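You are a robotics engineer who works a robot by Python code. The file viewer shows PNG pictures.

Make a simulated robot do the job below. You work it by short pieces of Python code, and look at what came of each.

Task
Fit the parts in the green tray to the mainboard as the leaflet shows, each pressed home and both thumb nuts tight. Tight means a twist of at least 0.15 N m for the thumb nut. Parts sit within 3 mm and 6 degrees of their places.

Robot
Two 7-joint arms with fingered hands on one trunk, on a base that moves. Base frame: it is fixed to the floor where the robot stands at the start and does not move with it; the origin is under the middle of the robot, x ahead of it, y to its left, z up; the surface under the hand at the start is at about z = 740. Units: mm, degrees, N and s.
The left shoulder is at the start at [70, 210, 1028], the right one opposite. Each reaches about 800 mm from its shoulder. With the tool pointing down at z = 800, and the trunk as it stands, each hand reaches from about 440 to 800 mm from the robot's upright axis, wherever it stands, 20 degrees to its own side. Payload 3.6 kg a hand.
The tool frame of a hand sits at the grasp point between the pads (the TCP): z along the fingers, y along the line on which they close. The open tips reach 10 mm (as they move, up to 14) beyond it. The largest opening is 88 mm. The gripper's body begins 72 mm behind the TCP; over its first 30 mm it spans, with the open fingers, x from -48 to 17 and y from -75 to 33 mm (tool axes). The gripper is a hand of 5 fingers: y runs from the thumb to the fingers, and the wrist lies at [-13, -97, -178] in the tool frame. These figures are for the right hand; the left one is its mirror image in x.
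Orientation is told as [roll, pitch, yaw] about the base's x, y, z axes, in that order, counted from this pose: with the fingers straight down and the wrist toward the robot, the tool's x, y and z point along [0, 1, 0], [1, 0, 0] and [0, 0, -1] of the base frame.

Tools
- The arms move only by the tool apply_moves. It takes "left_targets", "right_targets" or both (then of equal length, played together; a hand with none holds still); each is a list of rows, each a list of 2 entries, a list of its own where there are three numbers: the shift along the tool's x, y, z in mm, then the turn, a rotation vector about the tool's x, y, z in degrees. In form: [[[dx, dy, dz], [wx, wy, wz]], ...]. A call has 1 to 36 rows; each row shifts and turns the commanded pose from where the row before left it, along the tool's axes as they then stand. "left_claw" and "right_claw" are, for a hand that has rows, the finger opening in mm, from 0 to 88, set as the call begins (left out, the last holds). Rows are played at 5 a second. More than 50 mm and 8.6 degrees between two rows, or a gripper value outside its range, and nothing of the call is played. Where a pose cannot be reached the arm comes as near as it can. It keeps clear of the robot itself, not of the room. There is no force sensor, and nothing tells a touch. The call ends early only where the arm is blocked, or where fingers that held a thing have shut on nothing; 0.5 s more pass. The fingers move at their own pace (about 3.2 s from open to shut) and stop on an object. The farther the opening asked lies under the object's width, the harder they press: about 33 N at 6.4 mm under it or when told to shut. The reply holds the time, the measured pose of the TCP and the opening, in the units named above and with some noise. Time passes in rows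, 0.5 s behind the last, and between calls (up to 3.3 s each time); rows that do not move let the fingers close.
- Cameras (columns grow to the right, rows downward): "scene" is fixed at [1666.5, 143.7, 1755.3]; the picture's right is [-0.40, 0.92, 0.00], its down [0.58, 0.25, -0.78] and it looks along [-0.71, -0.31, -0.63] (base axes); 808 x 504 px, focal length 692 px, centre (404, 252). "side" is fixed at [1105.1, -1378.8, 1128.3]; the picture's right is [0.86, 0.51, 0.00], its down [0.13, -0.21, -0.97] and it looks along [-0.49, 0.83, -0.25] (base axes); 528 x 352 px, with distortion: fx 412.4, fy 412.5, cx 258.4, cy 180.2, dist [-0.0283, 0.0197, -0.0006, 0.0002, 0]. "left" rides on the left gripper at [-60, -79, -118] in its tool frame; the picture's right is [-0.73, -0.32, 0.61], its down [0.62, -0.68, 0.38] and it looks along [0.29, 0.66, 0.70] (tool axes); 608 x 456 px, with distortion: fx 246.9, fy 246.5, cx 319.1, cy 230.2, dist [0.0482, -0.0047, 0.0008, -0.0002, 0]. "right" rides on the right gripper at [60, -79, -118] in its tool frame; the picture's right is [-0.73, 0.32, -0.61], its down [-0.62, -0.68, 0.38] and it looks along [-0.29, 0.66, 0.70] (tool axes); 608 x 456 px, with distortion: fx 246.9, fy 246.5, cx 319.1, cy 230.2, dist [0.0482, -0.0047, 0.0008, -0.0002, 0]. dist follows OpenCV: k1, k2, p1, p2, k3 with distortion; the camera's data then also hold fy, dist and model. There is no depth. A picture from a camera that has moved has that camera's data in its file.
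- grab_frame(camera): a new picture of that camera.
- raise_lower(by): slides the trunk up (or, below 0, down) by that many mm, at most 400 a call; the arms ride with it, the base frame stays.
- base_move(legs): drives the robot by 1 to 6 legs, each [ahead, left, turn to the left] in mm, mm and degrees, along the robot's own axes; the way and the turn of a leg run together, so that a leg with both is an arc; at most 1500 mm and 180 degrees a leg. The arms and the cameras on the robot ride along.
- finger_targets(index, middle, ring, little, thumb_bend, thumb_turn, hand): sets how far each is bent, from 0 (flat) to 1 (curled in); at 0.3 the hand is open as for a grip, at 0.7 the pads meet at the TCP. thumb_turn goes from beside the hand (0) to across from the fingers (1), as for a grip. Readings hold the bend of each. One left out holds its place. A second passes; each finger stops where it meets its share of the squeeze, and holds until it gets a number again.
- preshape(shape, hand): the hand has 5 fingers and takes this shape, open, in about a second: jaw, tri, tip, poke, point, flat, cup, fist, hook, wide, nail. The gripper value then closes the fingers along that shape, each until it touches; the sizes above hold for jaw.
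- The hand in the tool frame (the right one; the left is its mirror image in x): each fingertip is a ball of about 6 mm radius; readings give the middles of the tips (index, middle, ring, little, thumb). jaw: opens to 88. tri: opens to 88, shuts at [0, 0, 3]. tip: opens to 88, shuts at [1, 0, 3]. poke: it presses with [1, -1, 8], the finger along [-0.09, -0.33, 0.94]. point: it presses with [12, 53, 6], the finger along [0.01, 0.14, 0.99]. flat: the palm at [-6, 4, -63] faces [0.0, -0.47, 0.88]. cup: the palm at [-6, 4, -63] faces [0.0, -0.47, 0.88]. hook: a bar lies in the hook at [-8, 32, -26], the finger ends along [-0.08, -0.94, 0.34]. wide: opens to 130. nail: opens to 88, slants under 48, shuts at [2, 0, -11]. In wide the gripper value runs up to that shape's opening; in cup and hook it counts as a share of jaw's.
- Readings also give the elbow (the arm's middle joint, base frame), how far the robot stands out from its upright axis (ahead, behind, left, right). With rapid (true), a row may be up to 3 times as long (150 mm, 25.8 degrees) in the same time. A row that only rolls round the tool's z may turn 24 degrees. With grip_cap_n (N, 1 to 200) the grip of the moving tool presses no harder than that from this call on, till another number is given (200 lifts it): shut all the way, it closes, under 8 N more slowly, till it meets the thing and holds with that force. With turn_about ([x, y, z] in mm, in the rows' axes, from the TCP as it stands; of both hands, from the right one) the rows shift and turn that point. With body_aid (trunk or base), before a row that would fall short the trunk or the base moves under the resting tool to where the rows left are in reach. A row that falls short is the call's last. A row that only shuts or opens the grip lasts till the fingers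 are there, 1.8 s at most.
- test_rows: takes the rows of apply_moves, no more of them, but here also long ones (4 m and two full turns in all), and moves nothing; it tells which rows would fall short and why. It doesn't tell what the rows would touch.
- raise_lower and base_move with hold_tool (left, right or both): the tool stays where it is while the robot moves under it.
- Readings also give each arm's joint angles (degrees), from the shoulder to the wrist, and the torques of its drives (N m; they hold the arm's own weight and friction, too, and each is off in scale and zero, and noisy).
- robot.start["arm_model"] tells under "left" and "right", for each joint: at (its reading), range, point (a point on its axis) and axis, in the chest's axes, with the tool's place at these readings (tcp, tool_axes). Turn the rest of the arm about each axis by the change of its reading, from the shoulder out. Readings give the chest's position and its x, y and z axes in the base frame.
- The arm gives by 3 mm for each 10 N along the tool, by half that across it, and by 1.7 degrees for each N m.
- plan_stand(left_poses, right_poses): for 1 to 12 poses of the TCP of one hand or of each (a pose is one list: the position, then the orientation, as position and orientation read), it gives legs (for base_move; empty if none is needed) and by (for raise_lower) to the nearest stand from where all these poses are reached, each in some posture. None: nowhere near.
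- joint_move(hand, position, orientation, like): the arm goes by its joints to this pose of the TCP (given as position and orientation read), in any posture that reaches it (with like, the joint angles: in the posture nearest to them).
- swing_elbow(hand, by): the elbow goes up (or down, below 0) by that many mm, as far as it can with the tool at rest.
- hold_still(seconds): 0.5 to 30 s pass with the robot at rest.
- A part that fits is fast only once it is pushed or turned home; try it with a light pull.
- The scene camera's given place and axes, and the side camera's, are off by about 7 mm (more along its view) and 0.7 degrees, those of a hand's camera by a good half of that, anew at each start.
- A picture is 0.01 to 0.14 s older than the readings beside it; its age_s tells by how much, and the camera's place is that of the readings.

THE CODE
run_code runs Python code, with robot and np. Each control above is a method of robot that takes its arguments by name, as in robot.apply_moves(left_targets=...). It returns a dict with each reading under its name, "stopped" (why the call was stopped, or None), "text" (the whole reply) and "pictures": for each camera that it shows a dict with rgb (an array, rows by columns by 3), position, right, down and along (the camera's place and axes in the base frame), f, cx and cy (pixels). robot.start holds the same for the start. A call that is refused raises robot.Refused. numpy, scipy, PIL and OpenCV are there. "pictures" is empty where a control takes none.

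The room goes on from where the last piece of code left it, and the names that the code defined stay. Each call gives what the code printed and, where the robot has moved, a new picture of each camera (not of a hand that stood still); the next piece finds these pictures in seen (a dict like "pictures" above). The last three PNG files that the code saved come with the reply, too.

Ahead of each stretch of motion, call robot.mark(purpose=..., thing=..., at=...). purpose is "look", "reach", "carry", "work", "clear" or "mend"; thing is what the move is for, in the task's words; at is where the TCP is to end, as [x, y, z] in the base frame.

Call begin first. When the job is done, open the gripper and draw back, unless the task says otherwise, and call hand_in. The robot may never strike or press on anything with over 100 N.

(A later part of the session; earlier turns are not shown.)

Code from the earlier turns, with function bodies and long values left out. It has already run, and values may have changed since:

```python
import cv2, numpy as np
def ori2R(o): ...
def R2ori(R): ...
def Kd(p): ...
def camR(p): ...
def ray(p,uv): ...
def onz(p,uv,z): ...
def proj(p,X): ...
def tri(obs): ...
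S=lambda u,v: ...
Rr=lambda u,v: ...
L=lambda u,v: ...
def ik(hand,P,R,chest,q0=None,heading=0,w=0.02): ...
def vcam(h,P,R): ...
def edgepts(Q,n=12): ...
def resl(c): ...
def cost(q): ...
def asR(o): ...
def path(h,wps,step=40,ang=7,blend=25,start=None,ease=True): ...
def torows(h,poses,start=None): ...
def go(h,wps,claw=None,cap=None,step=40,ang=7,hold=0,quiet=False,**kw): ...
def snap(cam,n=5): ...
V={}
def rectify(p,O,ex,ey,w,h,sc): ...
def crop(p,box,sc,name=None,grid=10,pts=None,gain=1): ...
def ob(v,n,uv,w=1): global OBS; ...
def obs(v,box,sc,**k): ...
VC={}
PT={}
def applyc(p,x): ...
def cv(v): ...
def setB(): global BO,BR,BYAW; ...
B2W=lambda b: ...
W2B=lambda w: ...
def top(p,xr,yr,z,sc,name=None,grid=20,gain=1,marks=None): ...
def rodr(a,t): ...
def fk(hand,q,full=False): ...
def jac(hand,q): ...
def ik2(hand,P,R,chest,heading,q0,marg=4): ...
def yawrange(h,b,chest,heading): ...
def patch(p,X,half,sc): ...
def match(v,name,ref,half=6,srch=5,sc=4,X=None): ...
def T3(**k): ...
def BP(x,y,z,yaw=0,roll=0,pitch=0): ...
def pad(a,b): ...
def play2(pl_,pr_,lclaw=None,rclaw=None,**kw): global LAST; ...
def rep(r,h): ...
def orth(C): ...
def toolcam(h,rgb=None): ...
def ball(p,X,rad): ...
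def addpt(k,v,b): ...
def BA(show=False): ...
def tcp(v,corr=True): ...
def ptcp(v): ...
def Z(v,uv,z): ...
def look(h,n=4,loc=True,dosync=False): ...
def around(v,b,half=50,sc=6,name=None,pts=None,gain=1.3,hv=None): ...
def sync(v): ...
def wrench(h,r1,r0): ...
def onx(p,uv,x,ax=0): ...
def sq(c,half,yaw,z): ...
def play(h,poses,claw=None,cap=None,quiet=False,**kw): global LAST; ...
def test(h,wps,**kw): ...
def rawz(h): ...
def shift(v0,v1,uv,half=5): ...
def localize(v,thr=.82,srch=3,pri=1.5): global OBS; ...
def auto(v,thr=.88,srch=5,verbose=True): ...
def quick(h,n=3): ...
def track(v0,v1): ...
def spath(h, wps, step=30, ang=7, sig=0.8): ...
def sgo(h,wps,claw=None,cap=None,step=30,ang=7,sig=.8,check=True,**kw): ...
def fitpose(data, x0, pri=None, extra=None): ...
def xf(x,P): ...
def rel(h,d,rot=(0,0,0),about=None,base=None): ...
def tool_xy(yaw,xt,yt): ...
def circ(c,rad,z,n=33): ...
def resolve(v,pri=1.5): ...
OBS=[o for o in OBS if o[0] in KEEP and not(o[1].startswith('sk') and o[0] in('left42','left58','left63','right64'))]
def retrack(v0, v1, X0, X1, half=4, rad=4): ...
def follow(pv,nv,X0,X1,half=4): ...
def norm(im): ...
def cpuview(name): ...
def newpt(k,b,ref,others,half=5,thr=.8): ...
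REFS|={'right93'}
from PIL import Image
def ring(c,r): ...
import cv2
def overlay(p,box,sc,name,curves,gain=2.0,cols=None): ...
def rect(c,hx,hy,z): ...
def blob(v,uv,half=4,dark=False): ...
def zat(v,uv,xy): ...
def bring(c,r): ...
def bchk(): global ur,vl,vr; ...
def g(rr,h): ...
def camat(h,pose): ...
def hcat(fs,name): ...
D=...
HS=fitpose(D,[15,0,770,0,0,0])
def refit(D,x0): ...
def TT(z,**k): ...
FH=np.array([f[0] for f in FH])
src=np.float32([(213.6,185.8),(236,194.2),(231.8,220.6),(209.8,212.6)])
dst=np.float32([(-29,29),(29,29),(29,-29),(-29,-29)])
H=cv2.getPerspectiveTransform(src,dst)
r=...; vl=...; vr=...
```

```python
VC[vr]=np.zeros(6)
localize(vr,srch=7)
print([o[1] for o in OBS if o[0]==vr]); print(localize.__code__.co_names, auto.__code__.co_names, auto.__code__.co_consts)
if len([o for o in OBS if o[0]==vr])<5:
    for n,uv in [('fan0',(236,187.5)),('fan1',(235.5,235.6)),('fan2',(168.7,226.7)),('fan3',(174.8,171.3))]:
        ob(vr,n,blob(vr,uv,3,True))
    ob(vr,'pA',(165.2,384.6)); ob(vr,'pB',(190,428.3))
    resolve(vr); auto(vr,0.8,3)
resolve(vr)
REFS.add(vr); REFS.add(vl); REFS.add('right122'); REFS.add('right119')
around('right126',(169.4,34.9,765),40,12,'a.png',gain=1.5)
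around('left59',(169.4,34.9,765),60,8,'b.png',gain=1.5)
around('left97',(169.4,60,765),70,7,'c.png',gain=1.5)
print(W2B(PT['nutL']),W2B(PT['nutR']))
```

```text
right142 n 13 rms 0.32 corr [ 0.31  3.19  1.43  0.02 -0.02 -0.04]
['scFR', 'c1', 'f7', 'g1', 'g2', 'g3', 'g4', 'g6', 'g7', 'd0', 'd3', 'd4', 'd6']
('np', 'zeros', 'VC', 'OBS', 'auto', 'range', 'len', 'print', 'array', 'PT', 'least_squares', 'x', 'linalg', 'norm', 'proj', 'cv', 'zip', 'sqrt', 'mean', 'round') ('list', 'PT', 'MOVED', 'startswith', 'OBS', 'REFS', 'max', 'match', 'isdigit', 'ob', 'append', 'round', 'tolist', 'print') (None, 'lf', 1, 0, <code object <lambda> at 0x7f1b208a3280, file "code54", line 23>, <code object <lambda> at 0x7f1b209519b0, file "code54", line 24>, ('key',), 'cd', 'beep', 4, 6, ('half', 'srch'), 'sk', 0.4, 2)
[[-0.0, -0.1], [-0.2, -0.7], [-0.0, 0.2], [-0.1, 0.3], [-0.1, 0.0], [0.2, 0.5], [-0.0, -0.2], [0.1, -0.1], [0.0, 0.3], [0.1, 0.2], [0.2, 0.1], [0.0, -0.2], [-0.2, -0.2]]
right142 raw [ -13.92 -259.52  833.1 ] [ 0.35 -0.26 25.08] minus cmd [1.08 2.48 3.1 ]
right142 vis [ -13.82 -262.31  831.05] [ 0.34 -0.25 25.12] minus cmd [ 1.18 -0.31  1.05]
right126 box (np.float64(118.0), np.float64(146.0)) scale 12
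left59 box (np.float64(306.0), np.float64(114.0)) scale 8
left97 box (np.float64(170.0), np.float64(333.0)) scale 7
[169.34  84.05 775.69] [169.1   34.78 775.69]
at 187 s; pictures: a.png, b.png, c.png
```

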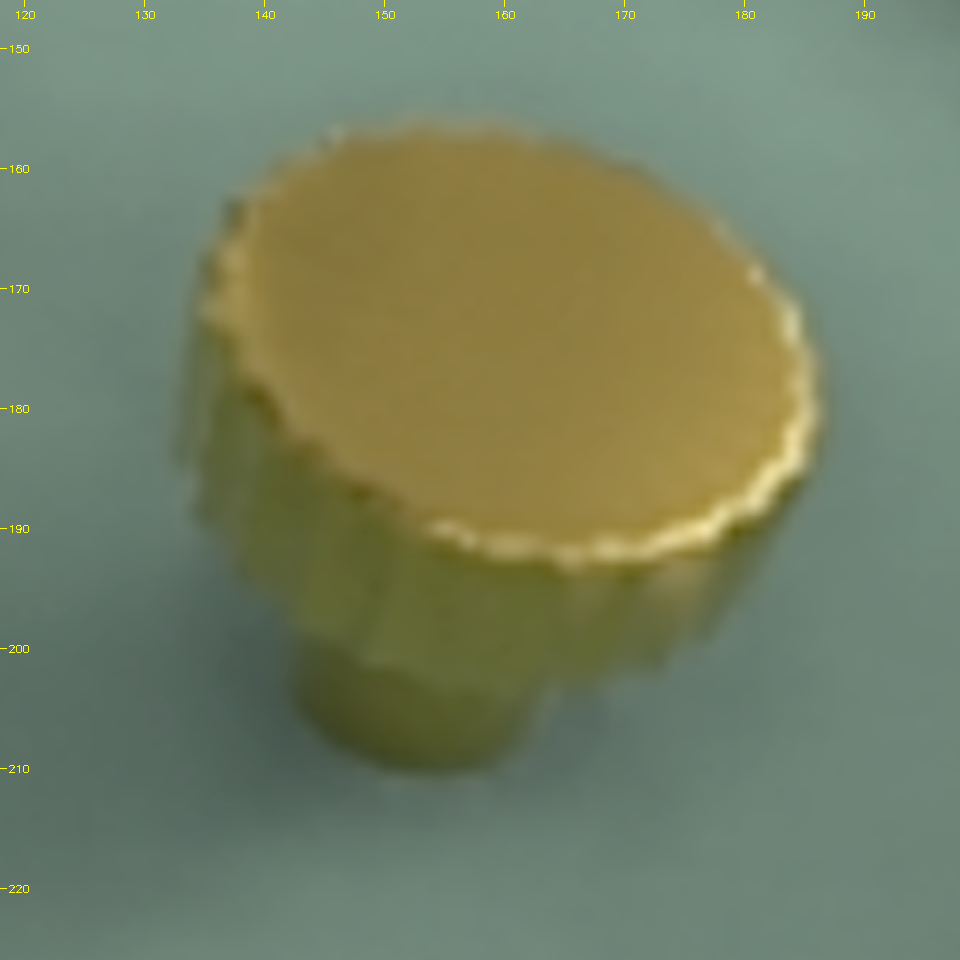

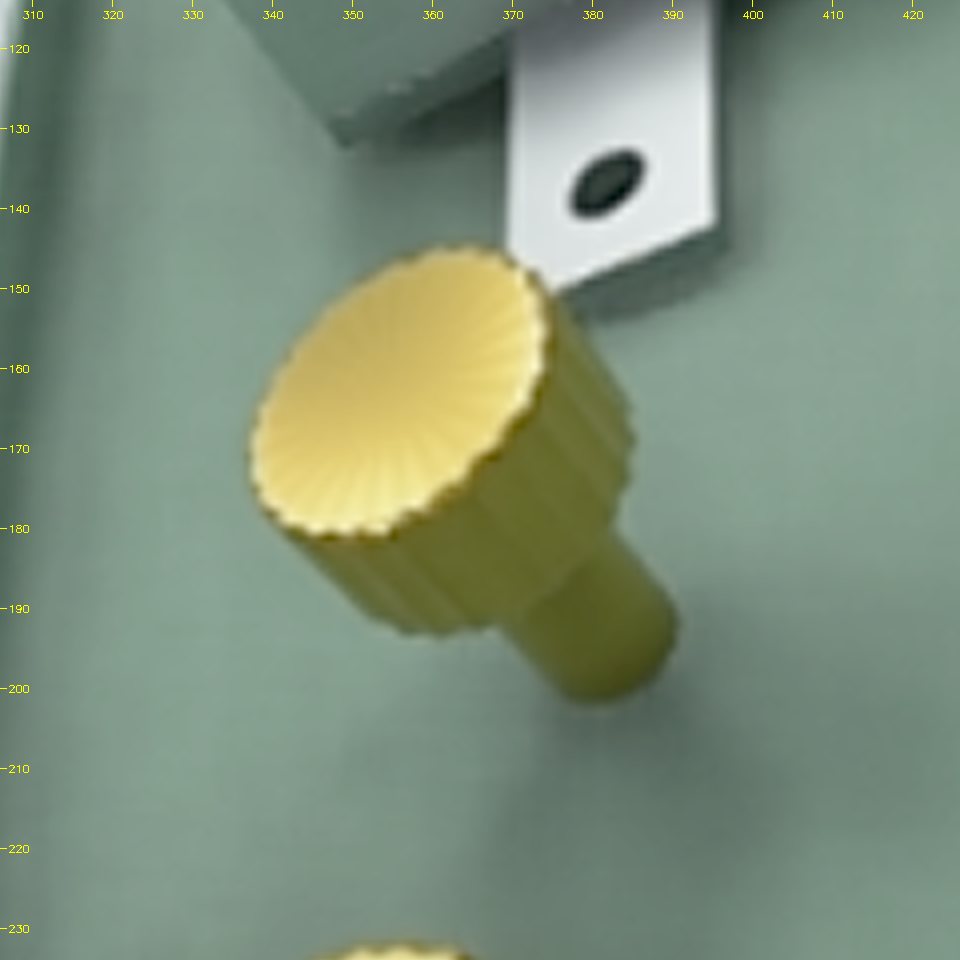

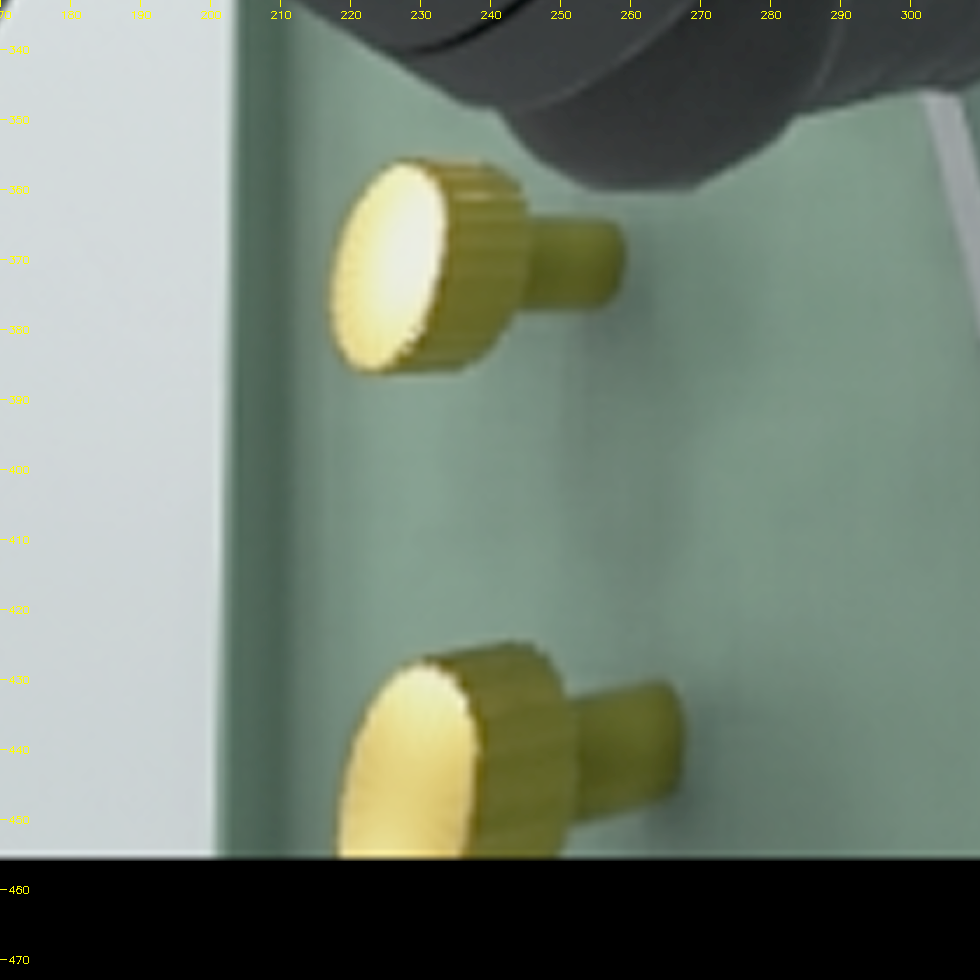

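```python
REFS.add('right98'); vR0=vr
robot.mark(purpose='reach',thing='thumb nut',at=B2W(np.array([169.3,84.1,774])).tolist())
r=robot.preshape(shape='tri',hand='left'); print(r['stopped'],r['left_finger_gap'])
r=sgo('left',[BP(166,84.5,806,-55),BP(170,84.8,791,-45)],claw=36,cap=15,ang=7)
vl=look('left')
def nut(c,zb_): return [bring((c[0],c[1],zb_+32),11),bring((c[0],c[1],zb_+18),11),bring((c[0],c[1],zb_),5)]
overlay(cv(vl),(280,150,420,330),6,'a.png',nut((169.34,84.05),743.6)+nut((169.1,34.8),743.6),gain=1.5)
```

```text
None 81.4
left t 191.3 stop None B [168.61  84.85 791.1 ] ori [  0.1    0.4  -45.17] gap 36.3 | cmd [170.   84.8 791. ] [  0.   0. -45.]
   q [89.5, 37.6, -112.3, 72.2, 109.2, -32.8, -19.8] tau [14.05, -0.01, 6.47, -1.55, 0.07, 0.46, 0.0] chest [122.6, 3.8, 1089.0] 
   tips [[-6.8, 24.6, 3.6], [7.2, 24.2, 3.0], [20.9, -6.8, -46.4], [30.4, -7.5, -51.4], [-0.1, -24.6, 2.5]]
left144 n 4 rms 0.46 corr [-0.78 -0.38  0.19 -0.   -0.02  0.01]
left144 raw [168.37  85.5  789.56] [  0.07   0.37 -45.26] minus cmd [-1.63  0.7  -1.44]
left144 vis [169.14  85.35 790.08] [  0.09   0.36 -45.25] minus cmd [-0.86  0.55 -0.92]
at 191 s; pictures: scene, left, side, a.png
```

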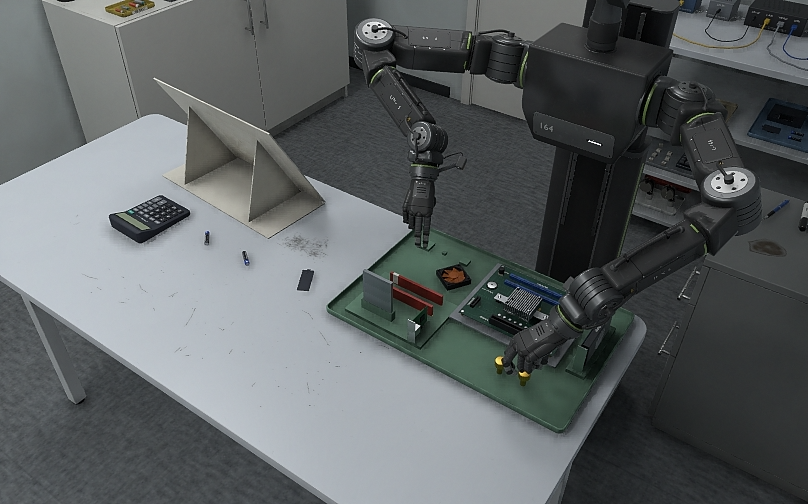

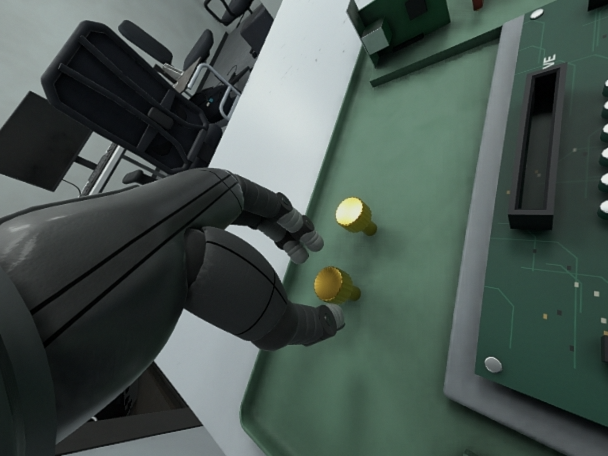

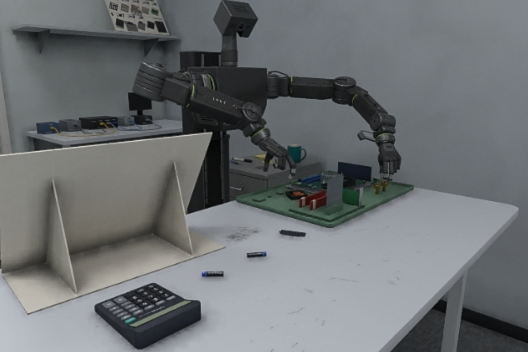

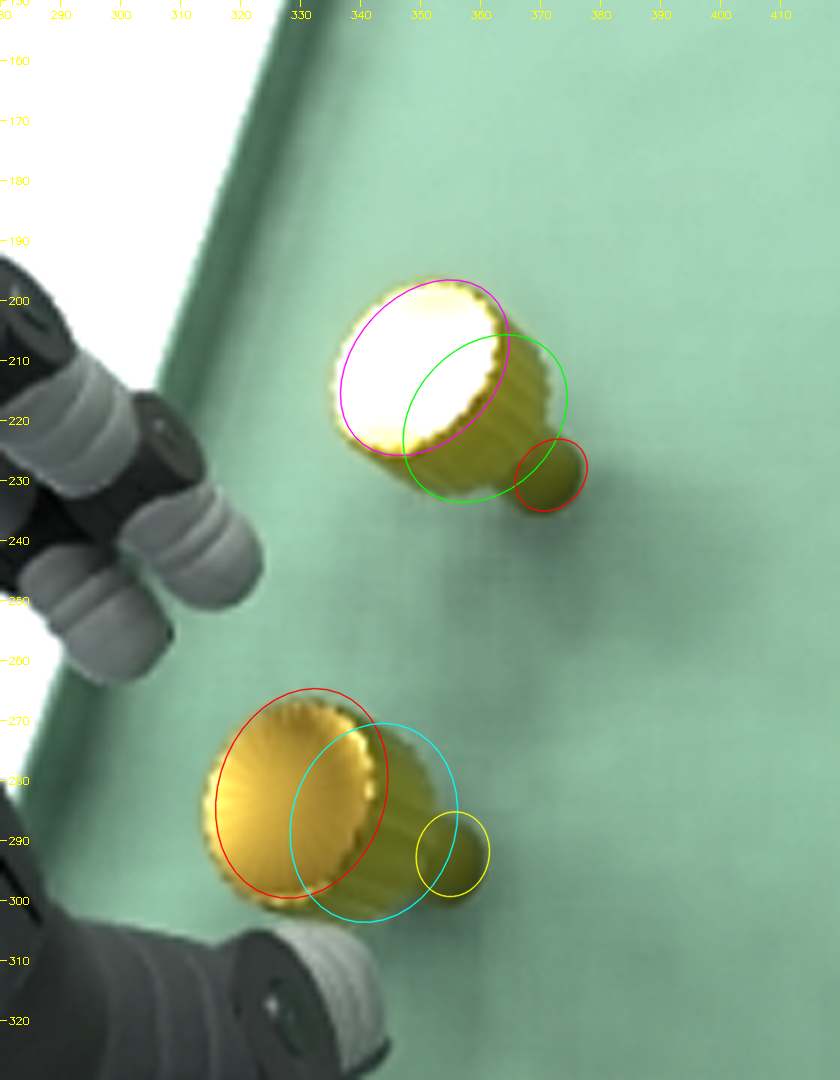

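```python
from scipy.optimize import least_squares
def ymask(v):
    a=V[v]['rgb'].astype(float)
    return np.clip(((np.minimum(a[...,0],a[...,1]*1.1)-a[...,2])/(a[...,:2].mean(2)+12)-0.08)/0.25,0,1)
def nutedge(v,b,rad=30):
    m=ymask(v); uv=proj(cv(v),B2W(np.array(b,float))); u,w=int(uv[0]),int(uv[1])
    x0,y0=max(u-rad-25,0),max(w-rad-25,0)
    sub=cv2.resize(m[y0:w+rad+25,x0:u+rad+25],None,fx=4,fy=4,interpolation=cv2.INTER_CUBIC)
    cs,_=cv2.findContours((sub>0.5).astype(np.uint8),cv2.RETR_EXTERNAL,cv2.CHAIN_APPROX_NONE)
    P=[]
    for c in cs:
        q=(c[:,0,:]+0.5)/4-0.5+[x0,y0]
        if len(q)>25 and np.linalg.norm(q.mean(0)-uv)<rad: P.append(q[::3])
    return np.vstack(P)
TH=np.linspace(0,2*np.pi,40,endpoint=False)
def sdist(poly,P):
    h=cv2.convexHull(poly.astype(np.float32))
    return -np.array([cv2.pointPolygonTest(h,(float(a),float(b)),True) for a,b in P])
def nutrings(x,g):
    # x: bottom centre xyz, tilt (dx,dy per mm); g: H, head thickness, R, r
    H,T,Rh,rs=g; o=np.array(x[:3]); a=np.array([x[3],x[4],1.]); a/=np.linalg.norm(a)
    e1=np.cross([0,1,0],a); e1/=np.linalg.norm(e1); e2=np.cross(a,e1)
    rg=lambda h,r_: np.array([B2W(q) for q in o+a*h+r_*(np.cos(TH)[:,None]*e1+np.sin(TH)[:,None]*e2)])
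    return [rg(H,Rh),rg(H-T,Rh),rg(H-T,rs),rg(0,rs)]
def nutres(x,g,E):
    R_=nutrings(x,g); out=[]
    for v,P in E:
        c=cv(v); q=[proj(c,a) for a in R_]
        out.append(np.minimum(sdist(np.vstack(q[:2]),P),sdist(np.vstack(q[2:]),P)))
    return np.concatenate(out)
ER=[(v,nutedge(v,(169.3,34.8,765),18)) for v in ['left144','left59','left97','right126','right122','right130','right142']]
EL=[(v,nutedge(v,(169.3,84,765),18)) for v in ['left144','left59','right122','right130']]
f=lambda p: np.r_[nutres([p[0],p[1],p[4],0,0],p[5:],ER),nutres([p[2],p[3],p[4],0,0],p[5:],EL)]
s=least_squares(f,[169.3,34.8,169.3,84,743.6,32,12,11,5],loss='soft_l1',f_scale=0.4,diff_step=None,x_scale=1,jac=lambda p:np.array([(f(p+0.1*e)-f(p-0.1*e))/0.2 for e in np.eye(9)]).T)
print(s.x.round(2),np.median(abs(s.fun)))
NG=s.x[5:]; NZ=s.x[4]; NR=s.x[:2]; NL=s.x[2:4]
cl=lambda R_:[np.vstack([a,a[:1]]) for a in R_]
overlay(cv(vl),(280,180,420,330),7,'a.png',cl(nutrings([*NL,NZ,0,0],NG))+cl(nutrings([*NR,NZ,0,0],NG)),gain=1.3)
```

```text
[169.9   35.14 169.86  85.53 743.65  33.01  11.95  10.9    5.03] 0.32029095687559944
at 191 s; pictures: a.png
```

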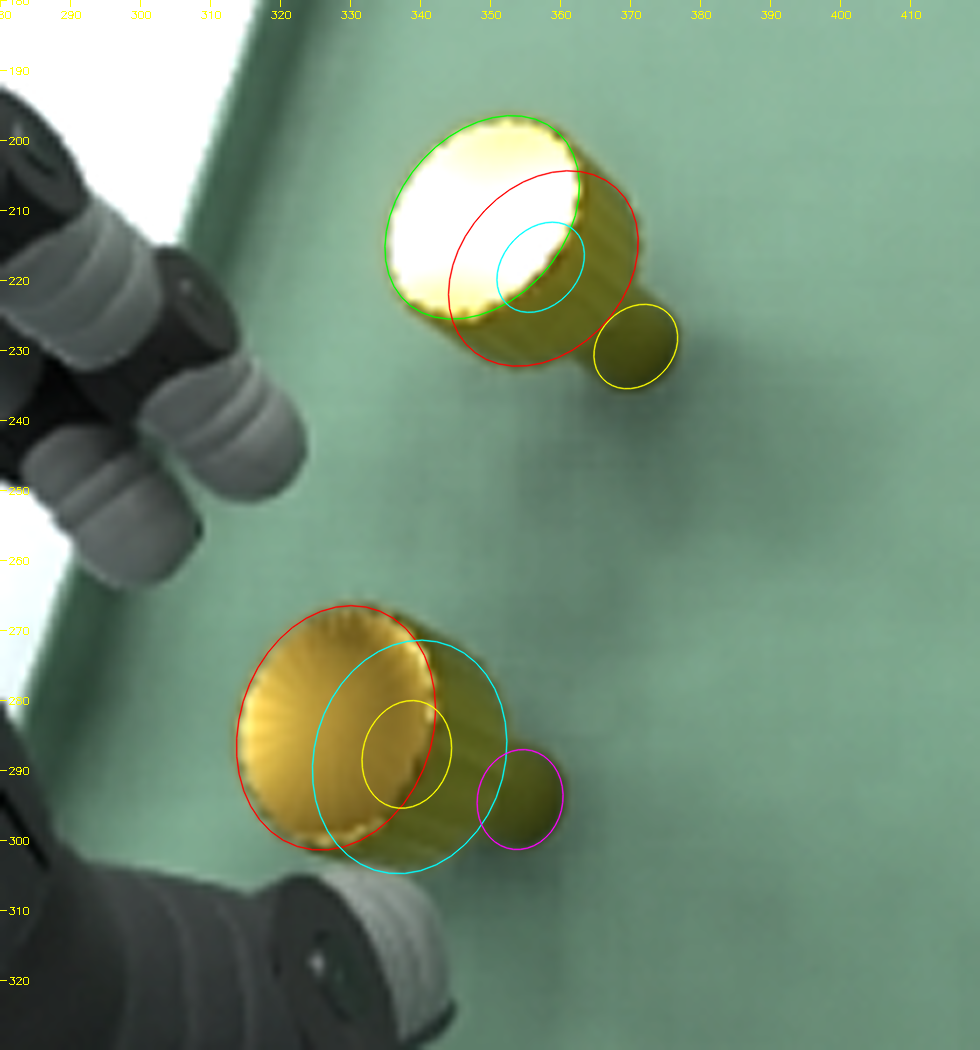

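```python
REFS.add('left144')
r=play('left',[rel('left',(0.3,0.55,-5)),rel('left',(0.3,0.55,-11)),rel('left',(0.3,0.55,-15.6))],claw=30,quiet=True)
r=play('left',[rel('left',(0,0,0))]*7,claw=8,cap=12)
vl=look('left')
def nutfit(vs,x0,pri=(5,5,5,0.2,0.2),rad=22,show='a.png'):
    E=[(v,nutedge(v,(x0[0],x0[1],x0[2]+22),rad)) for v in vs]
    x0=np.array(x0,float); st=np.array([.1,.1,.1,.004,.004])
    f=lambda p: np.r_[nutres(p,NG,E),(p-x0)/np.array(pri)*0.3]
    s=least_squares(f,x0,loss='cauchy',f_scale=0.5,x_scale=st*10,jac=lambda p:np.array([(f(p+st*e)-f(p-st*e))/(2*st@e) for e in np.eye(5)]).T)
    print('nut bottom',s.x[:3].round(2),'tilt deg',np.degrees(s.x[3:]).round(1),'top',(s.x[:3]+33*np.array([s.x[3],s.x[4],1])).round(2),'inl',(abs(s.fun)<0.6).mean().round(2))
    if show:
        fs=[]
        for i,v in enumerate(vs):
            u,w=proj(cv(v),B2W(s.x[:3]+[0,0,15])).astype(int); hw=40 if v[0]=='l' else 30
            u=min(max(u,hw),608-hw); w=min(max(w,hw),456-hw)
            overlay(cv(v),(u-hw,w-hw,u+hw,w+hw),440//hw,'t%d.jpg'%i,cl([nutrings(s.x,NG)[k] for k in (0,1,3)]),gain=1.6); fs.append('t%d.jpg'%i)
        hcat(fs,show)
    return s.x
x=nutfit([vl],[*NL,NZ,0,0],pri=(5,5,0.05,.2,.2))
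```

```text
left t 194.6 stop None B [168.99  85.96 776.6 ] ori [  0.1    0.4  -45.17] gap 15.2 | cmd [170.3   85.35 775.4 ] [  0.   0. -45.]
   q [87.4, 37.1, -111.7, 70.8, 109.1, -31.8, -20.9] tau [14.59, 0.54, 6.35, -1.16, 0.01, 0.53, 0.03] chest [122.6, 3.8, 1089.0] 
   tips [[-7.5, 13.1, 3.4], [8.0, 13.8, 4.1], [20.8, -5.4, -53.7], [30.4, -5.2, -59.1], [-0.1, -15.3, 1.5]]
left145 n 2 rms 0.14 corr [-1.14 -0.04 -0.02  0.02 -0.    0.03]
left145 raw [168.26  85.94 775.33] [  0.02   0.36 -45.18] minus cmd [-2.04  0.59 -0.07]
left145 vis [169.12  86.19 776.08] [  0.04   0.35 -45.21] minus cmd [-1.18  0.84  0.68]
nut bottom [169.9   85.9  743.65] tilt deg [ 3.1 -1.1] top [171.7   85.29 776.65] inl 0.64
at 195 s; pictures: scene, left, side, a.png
```

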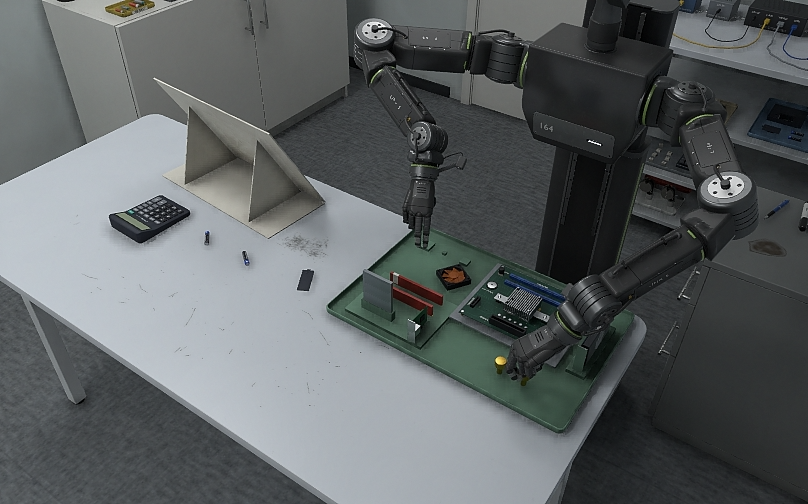

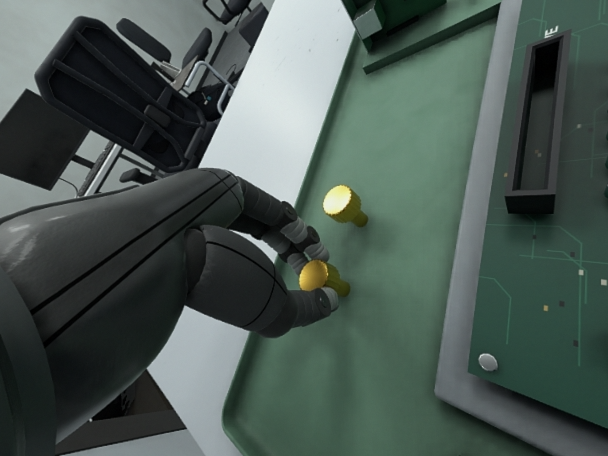

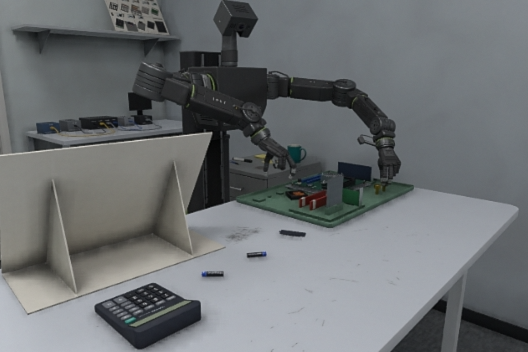

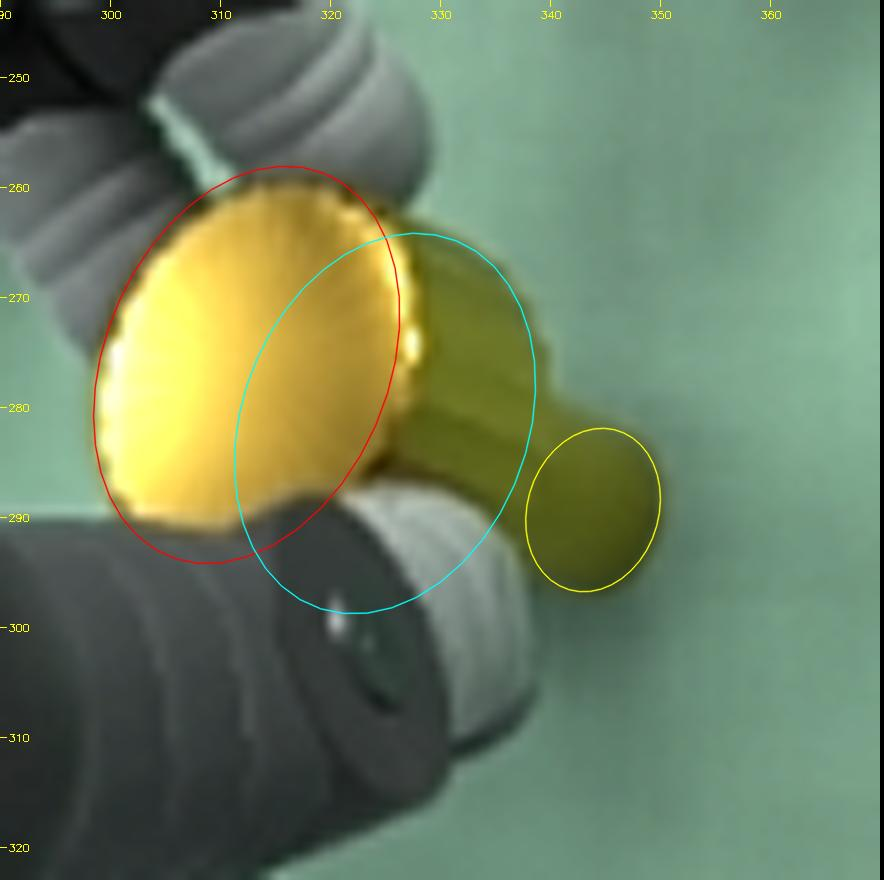

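```python
_nutedge=nutedge
def nutedge(v,b,rad=30):
    P=_nutedge(v,b,rad)
    if v[0]=='l' and THM is not None:
        keep=np.array([cv2.pointPolygonTest(np.float32(THM),(float(a),float(c)),False)<0 for a,c in P]); P=P[keep]
    return P
THM=[(285,287),(300,287.5),(311,289),(317,285),(329,284.5),(336,289),(340,294),(341,330),(285,330)]
x=nutfit([vl],[*NL,NZ,0,0],pri=(5,5,0.05,.2,.2),show='b.png')
vg=vl
robot.mark(purpose='carry',thing='thumb nut',at=B2W(np.array([15,52,808])).tolist())
r=play('left',[rel('left',(0,0,3)),rel('left',(0,0,10)),rel('left',(0,0,22),(0,0,3))],cap=15)
vl=look('left')
x=nutfit([vl],[*NL,NZ+22,0,0],pri=(5,5,0.3,.2,.2))
print([shift(vg,vl,uv,5) for uv in [(347,292),(304,268),(336,272)]])
```

```text
nut bottom [169.92  85.93 743.69] tilt deg [ 2.7 -0.7] top [171.49  85.54 776.69] inl 0.88
left t 195.8 stop None B [169.38  86.97 798.2 ] ori [  0.     0.1  -41.87] gap 13.7 | cmd [170.3   85.35 797.4 ] [  0.   0. -42.]
   q [91.2, 38.3, -113.8, 74.5, 105.5, -31.4, -12.5] tau [14.91, -0.09, 6.18, -1.71, -0.09, 0.48, 0.02] chest [122.7, 3.8, 1089.0] 
   tips [[-6.8, 11.5, 4.5], [7.0, 12.7, 3.7], [20.9, -4.0, -55.3], [30.9, -4.1, -59.7], [-0.1, -15.3, 1.5]]
left146 n 4 rms 0.43 corr [ 1.39  0.33  0.27 -0.05  0.    0.02]
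left146 raw [170.    86.96 798.07] [  0.08  -0.07 -42.02] minus cmd [-0.3   1.61  0.67]
left146 vis [169.13  86.88 796.88] [  0.1   -0.02 -42.  ] minus cmd [-1.17  1.53 -0.52]
nut bottom [168.9   87.21 766.54] tilt deg [ 0.3 -0.3] top [169.09  87.06 799.54] inl 0.91
[(np.float64(-0.2), np.float64(-0.3), 0.94), (np.float64(0.2), np.float64(0.1), 0.99), (np.float64(0.2), np.float64(1.0), 0.97)]
at 196 s; pictures: scene, left, side, b.png, a.png
```

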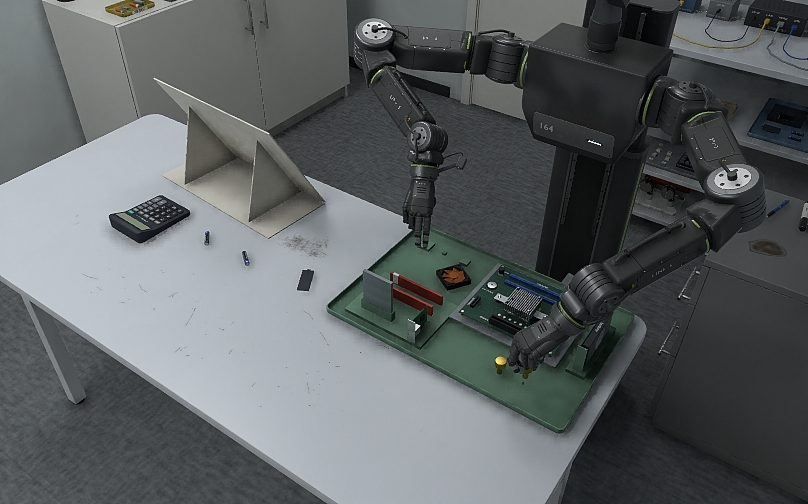

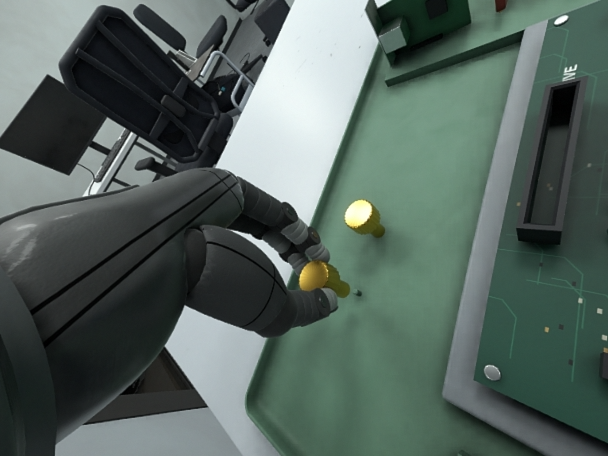

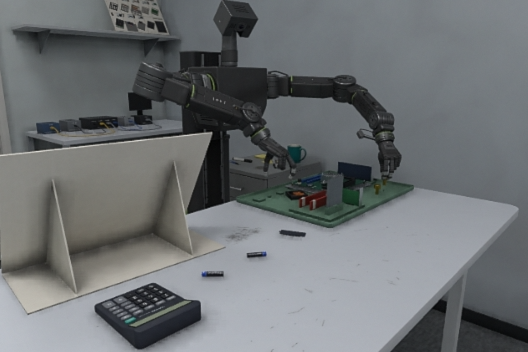

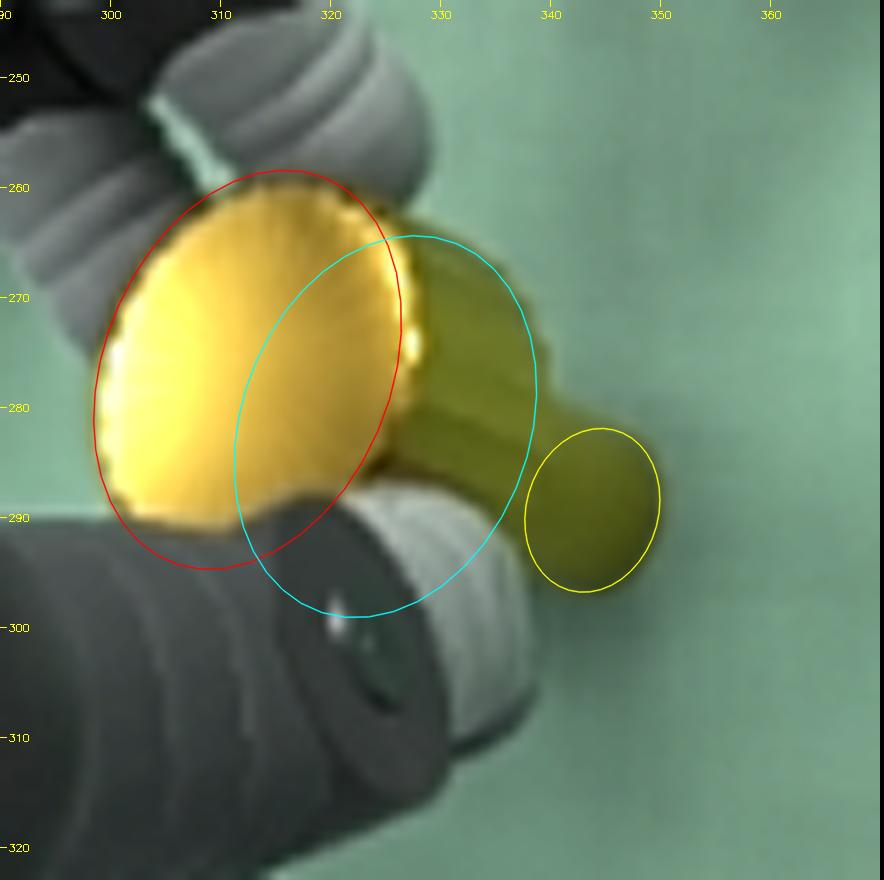

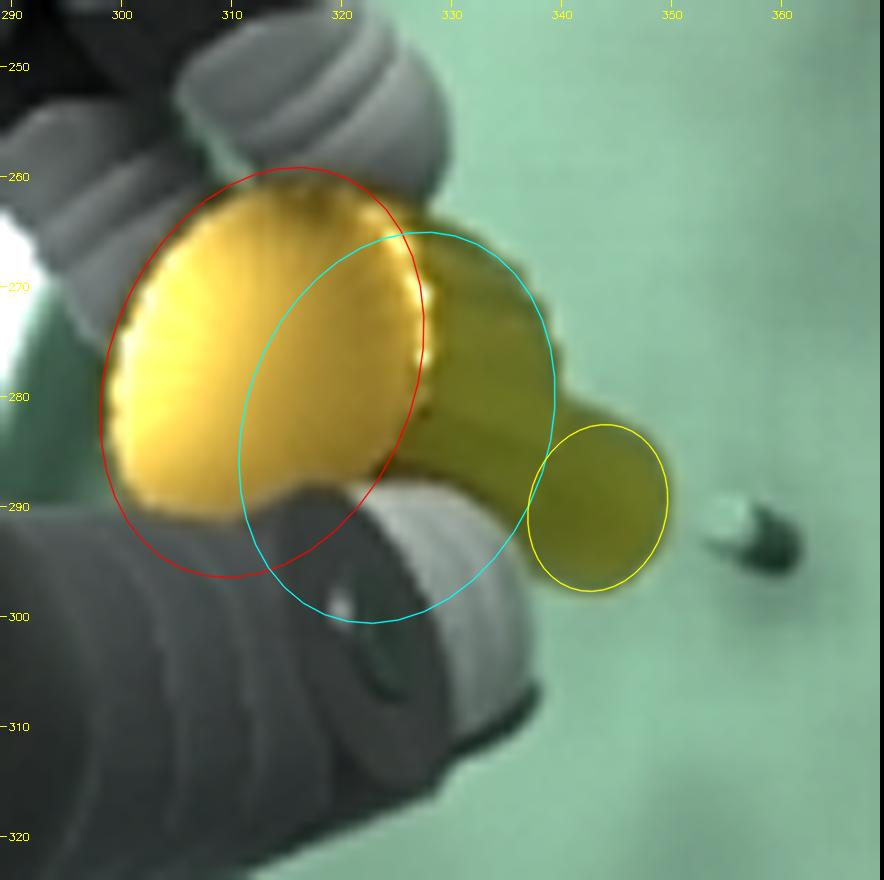

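```python
NO=np.array([0.3,0.5])  # nut axis in tool xy
def NP(c,z,yaw,off=None):
    o=NO if off is None else off
    a=np.radians(yaw); d=o[0]*np.array([-np.sin(a),np.cos(a)])+o[1]*np.array([np.cos(a),np.sin(a)])
    return BP(c[0]-d[0],c[1]-d[1],z,yaw)
r=sgo('left',[BP(155,83,825,-28),BP(40,57,829,58),NP((15.5,51.5),817,80)],step=25,ang=7.5)
print({k:r[k] for k in r if 'allow' in k})
vl=look('left'); rfree=r
Image.fromarray(V[vl]['rgb']).resize((1216,912),Image.LANCZOS).save('l.png')
p,R=tcp(vl); b=W2B(p+R@np.array([0.3,0.5,32.4])); print(b)
x=nutfit([vl],[*b,0,0],pri=(5,5,0.02,.2,.2))
```

```text
left t 200.6 stop None B [ 15.72  49.6  817.4 ] ori [ 0.1  -0.2  79.83] gap 13.7 | cmd [ 15.71  50.96 817.  ] [ 0.  0. 80.]
   q [113.5, 10.2, -137.2, 101.4, 94.7, -80.8, 160.7] tau [13.67, 1.4, 4.28, -1.99, -0.36, -0.38, 0.05] chest [122.1, 2.9, 1088.9] 
   tips [[-6.8, 11.5, 4.5], [8.3, 11.6, 3.1], [20.9, -4.0, -55.3], [30.9, -4.1, -59.7], [-1.6, -14.5, 2.2]]
{"left joints allow a turn about the tool's z of": [120.0, -30.0]}
left147 n 11 rms 0.23 corr [ 0.39  0.74 -0.02 -0.07  0.04  0.01]
left147 raw [ 14.92  51.16 817.41] [-0.03 -0.25 79.82] minus cmd [-0.79  0.2   0.41]
left147 vis [ 14.59  50.38 816.79] [-0.03 -0.17 79.84] minus cmd [-1.12 -0.57 -0.21]
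[ 14.42  51.02 784.39]
nut bottom [ 13.55  50.62 784.39] tilt deg [1.  1.5] top [ 14.1   51.45 817.39] inl 0.84
at 201 s; pictures: scene, left, side, l.png, a.png
```

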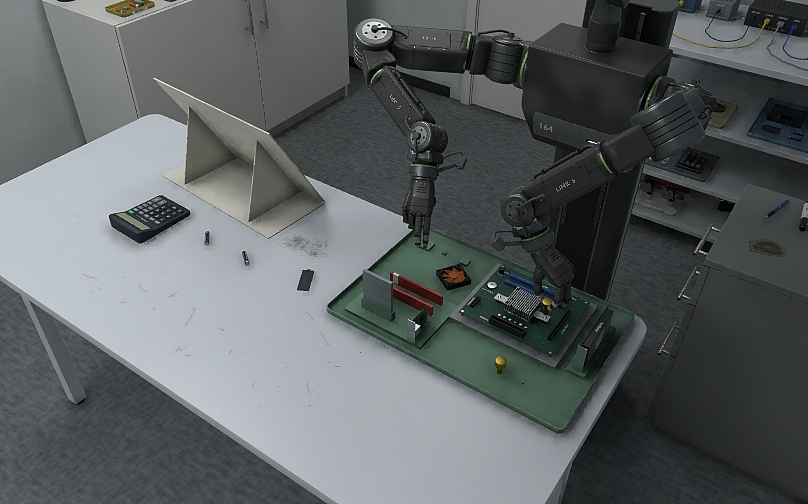

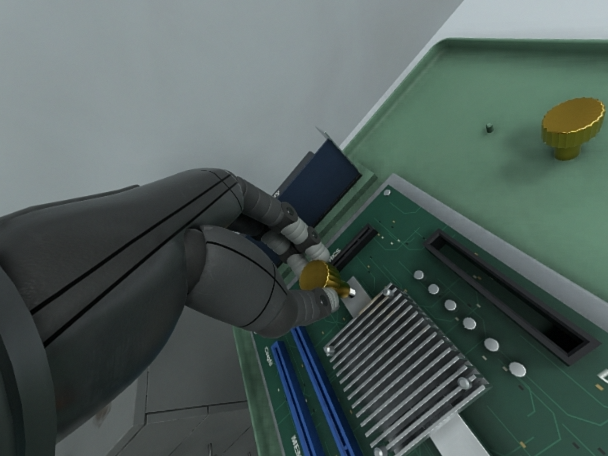

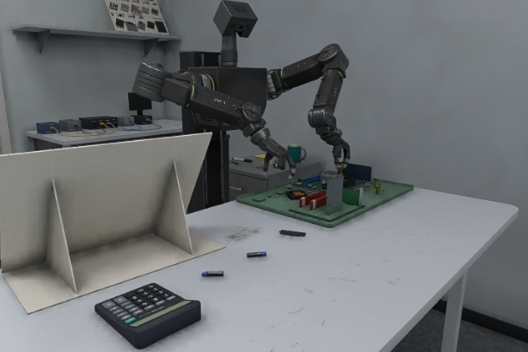

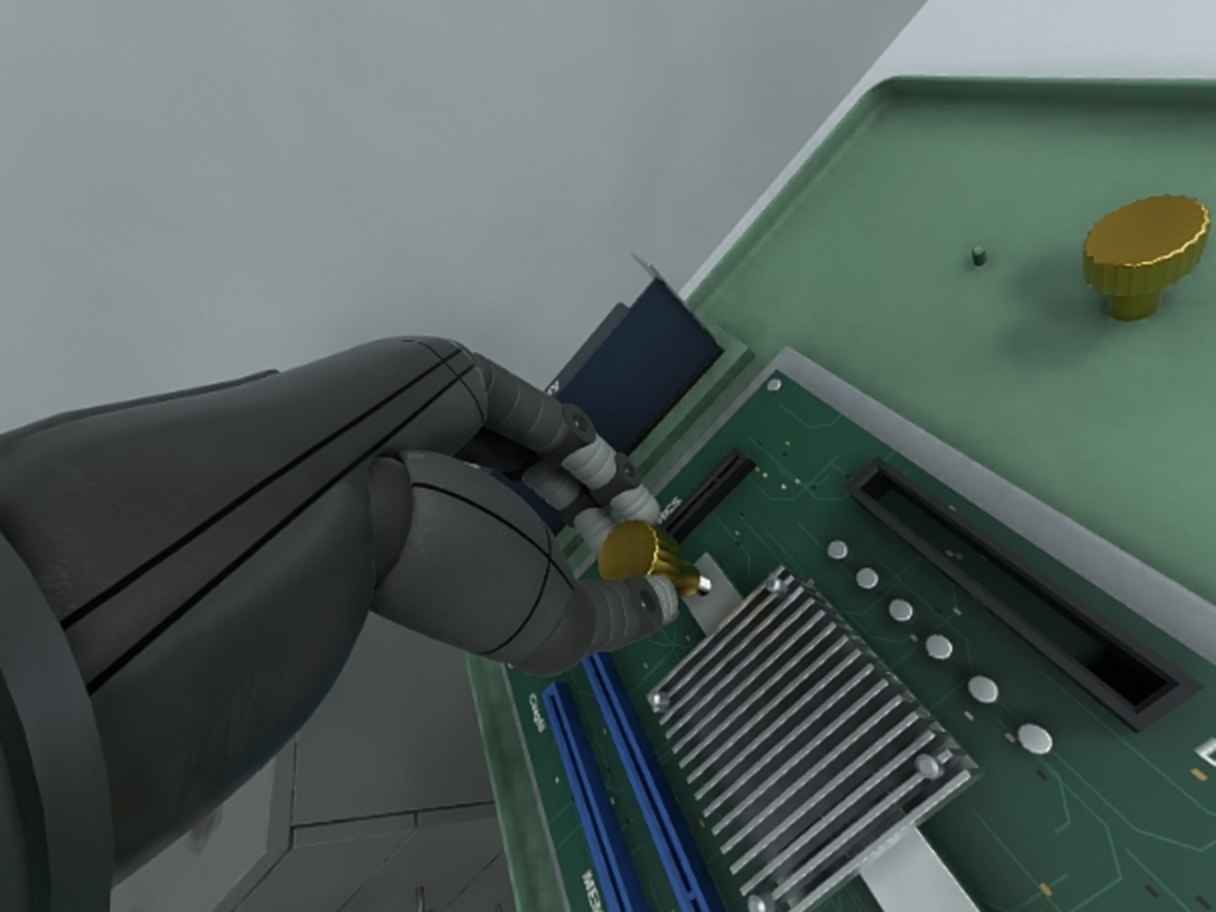

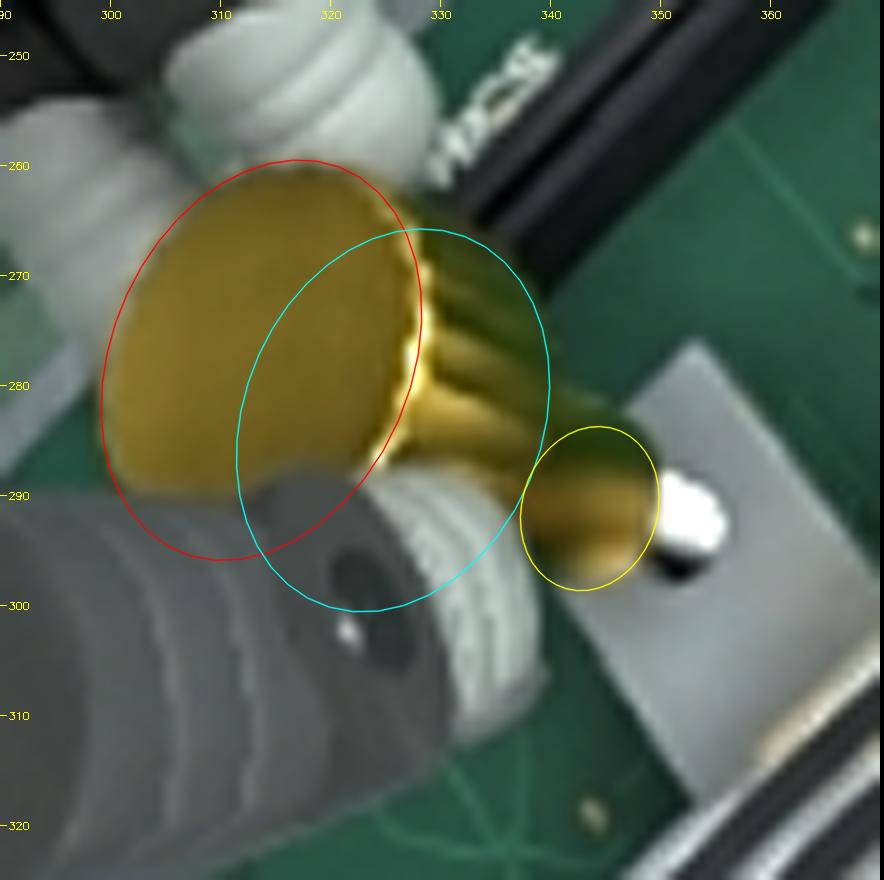

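```python
REFS.add(vl); v0=vl
r=play('left',[rel('left',(0.8,1.0,-1.5)),rel('left',(0.8,1.0,-3.5)),rel('left',(0.8,1.0,-5.5)),rel('left',(0.8,1.0,-8))])
vl=look('left'); wrench('left',r,rfree)
p,R=tcp(vl); b=W2B(p+R@np.array([0.3,0.5,32.4])); print(b)
print([shift(v0,vl,uv,5) for uv in [(343,292),(304,268),(328,278)]])
x=nutfit([vl],[*b,0,0],pri=(5,5,0.02,.2,.2))
```

```text
left t 201.7 stop None B [ 15.56  52.64 809.5 ] ori [ 0.1  -0.2  79.83] gap 14.7 | cmd [ 16.51  51.96 809.  ] [ 0.  0. 80.]
   q [112.4, 10.0, -137.6, 101.0, 94.0, -80.3, 161.0] tau [12.85, 0.46, 4.47, -2.12, -0.3, -0.31, 0.04] chest [122.2, 3.0, 1088.9] 
   tips [[-6.8, 11.5, 4.5], [8.2, 12.7, 2.7], [20.9, -4.0, -55.3], [30.9, -4.1, -59.7], [0.8, -15.4, 1.9]]
left148 n 11 rms 0.27 corr [-0.61  0.47  1.05 -0.06  0.03  0.03]
left148 raw [ 16.22  51.1  809.66] [ 0.01 -0.32 79.84] minus cmd [-0.29 -0.85  0.66]
left148 vis [ 15.23  51.7  809.04] [ 0.03 -0.25 79.84] minus cmd [-1.28 -0.25  0.04]
wrench on tool (tool axes) [ 2.32  3.01 -2.57  0.7  -0.42  0.28] | vertical only: F -0.7 at x,y -32.1 46.5
[ 15.03  52.39 776.65]
[(np.float64(-2.5), np.float64(1.7), 0.69), (np.float64(-0.4), np.float64(-0.4), 1.0), (np.float64(-1.3), np.float64(0.8), 0.92)]
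nut bottom [ 14.4   51.38 776.64] tilt deg [-1.   4.3] top [ 13.85  53.83 809.64] inl 0.87
at 202 s; pictures: scene, left, side, a.png
```

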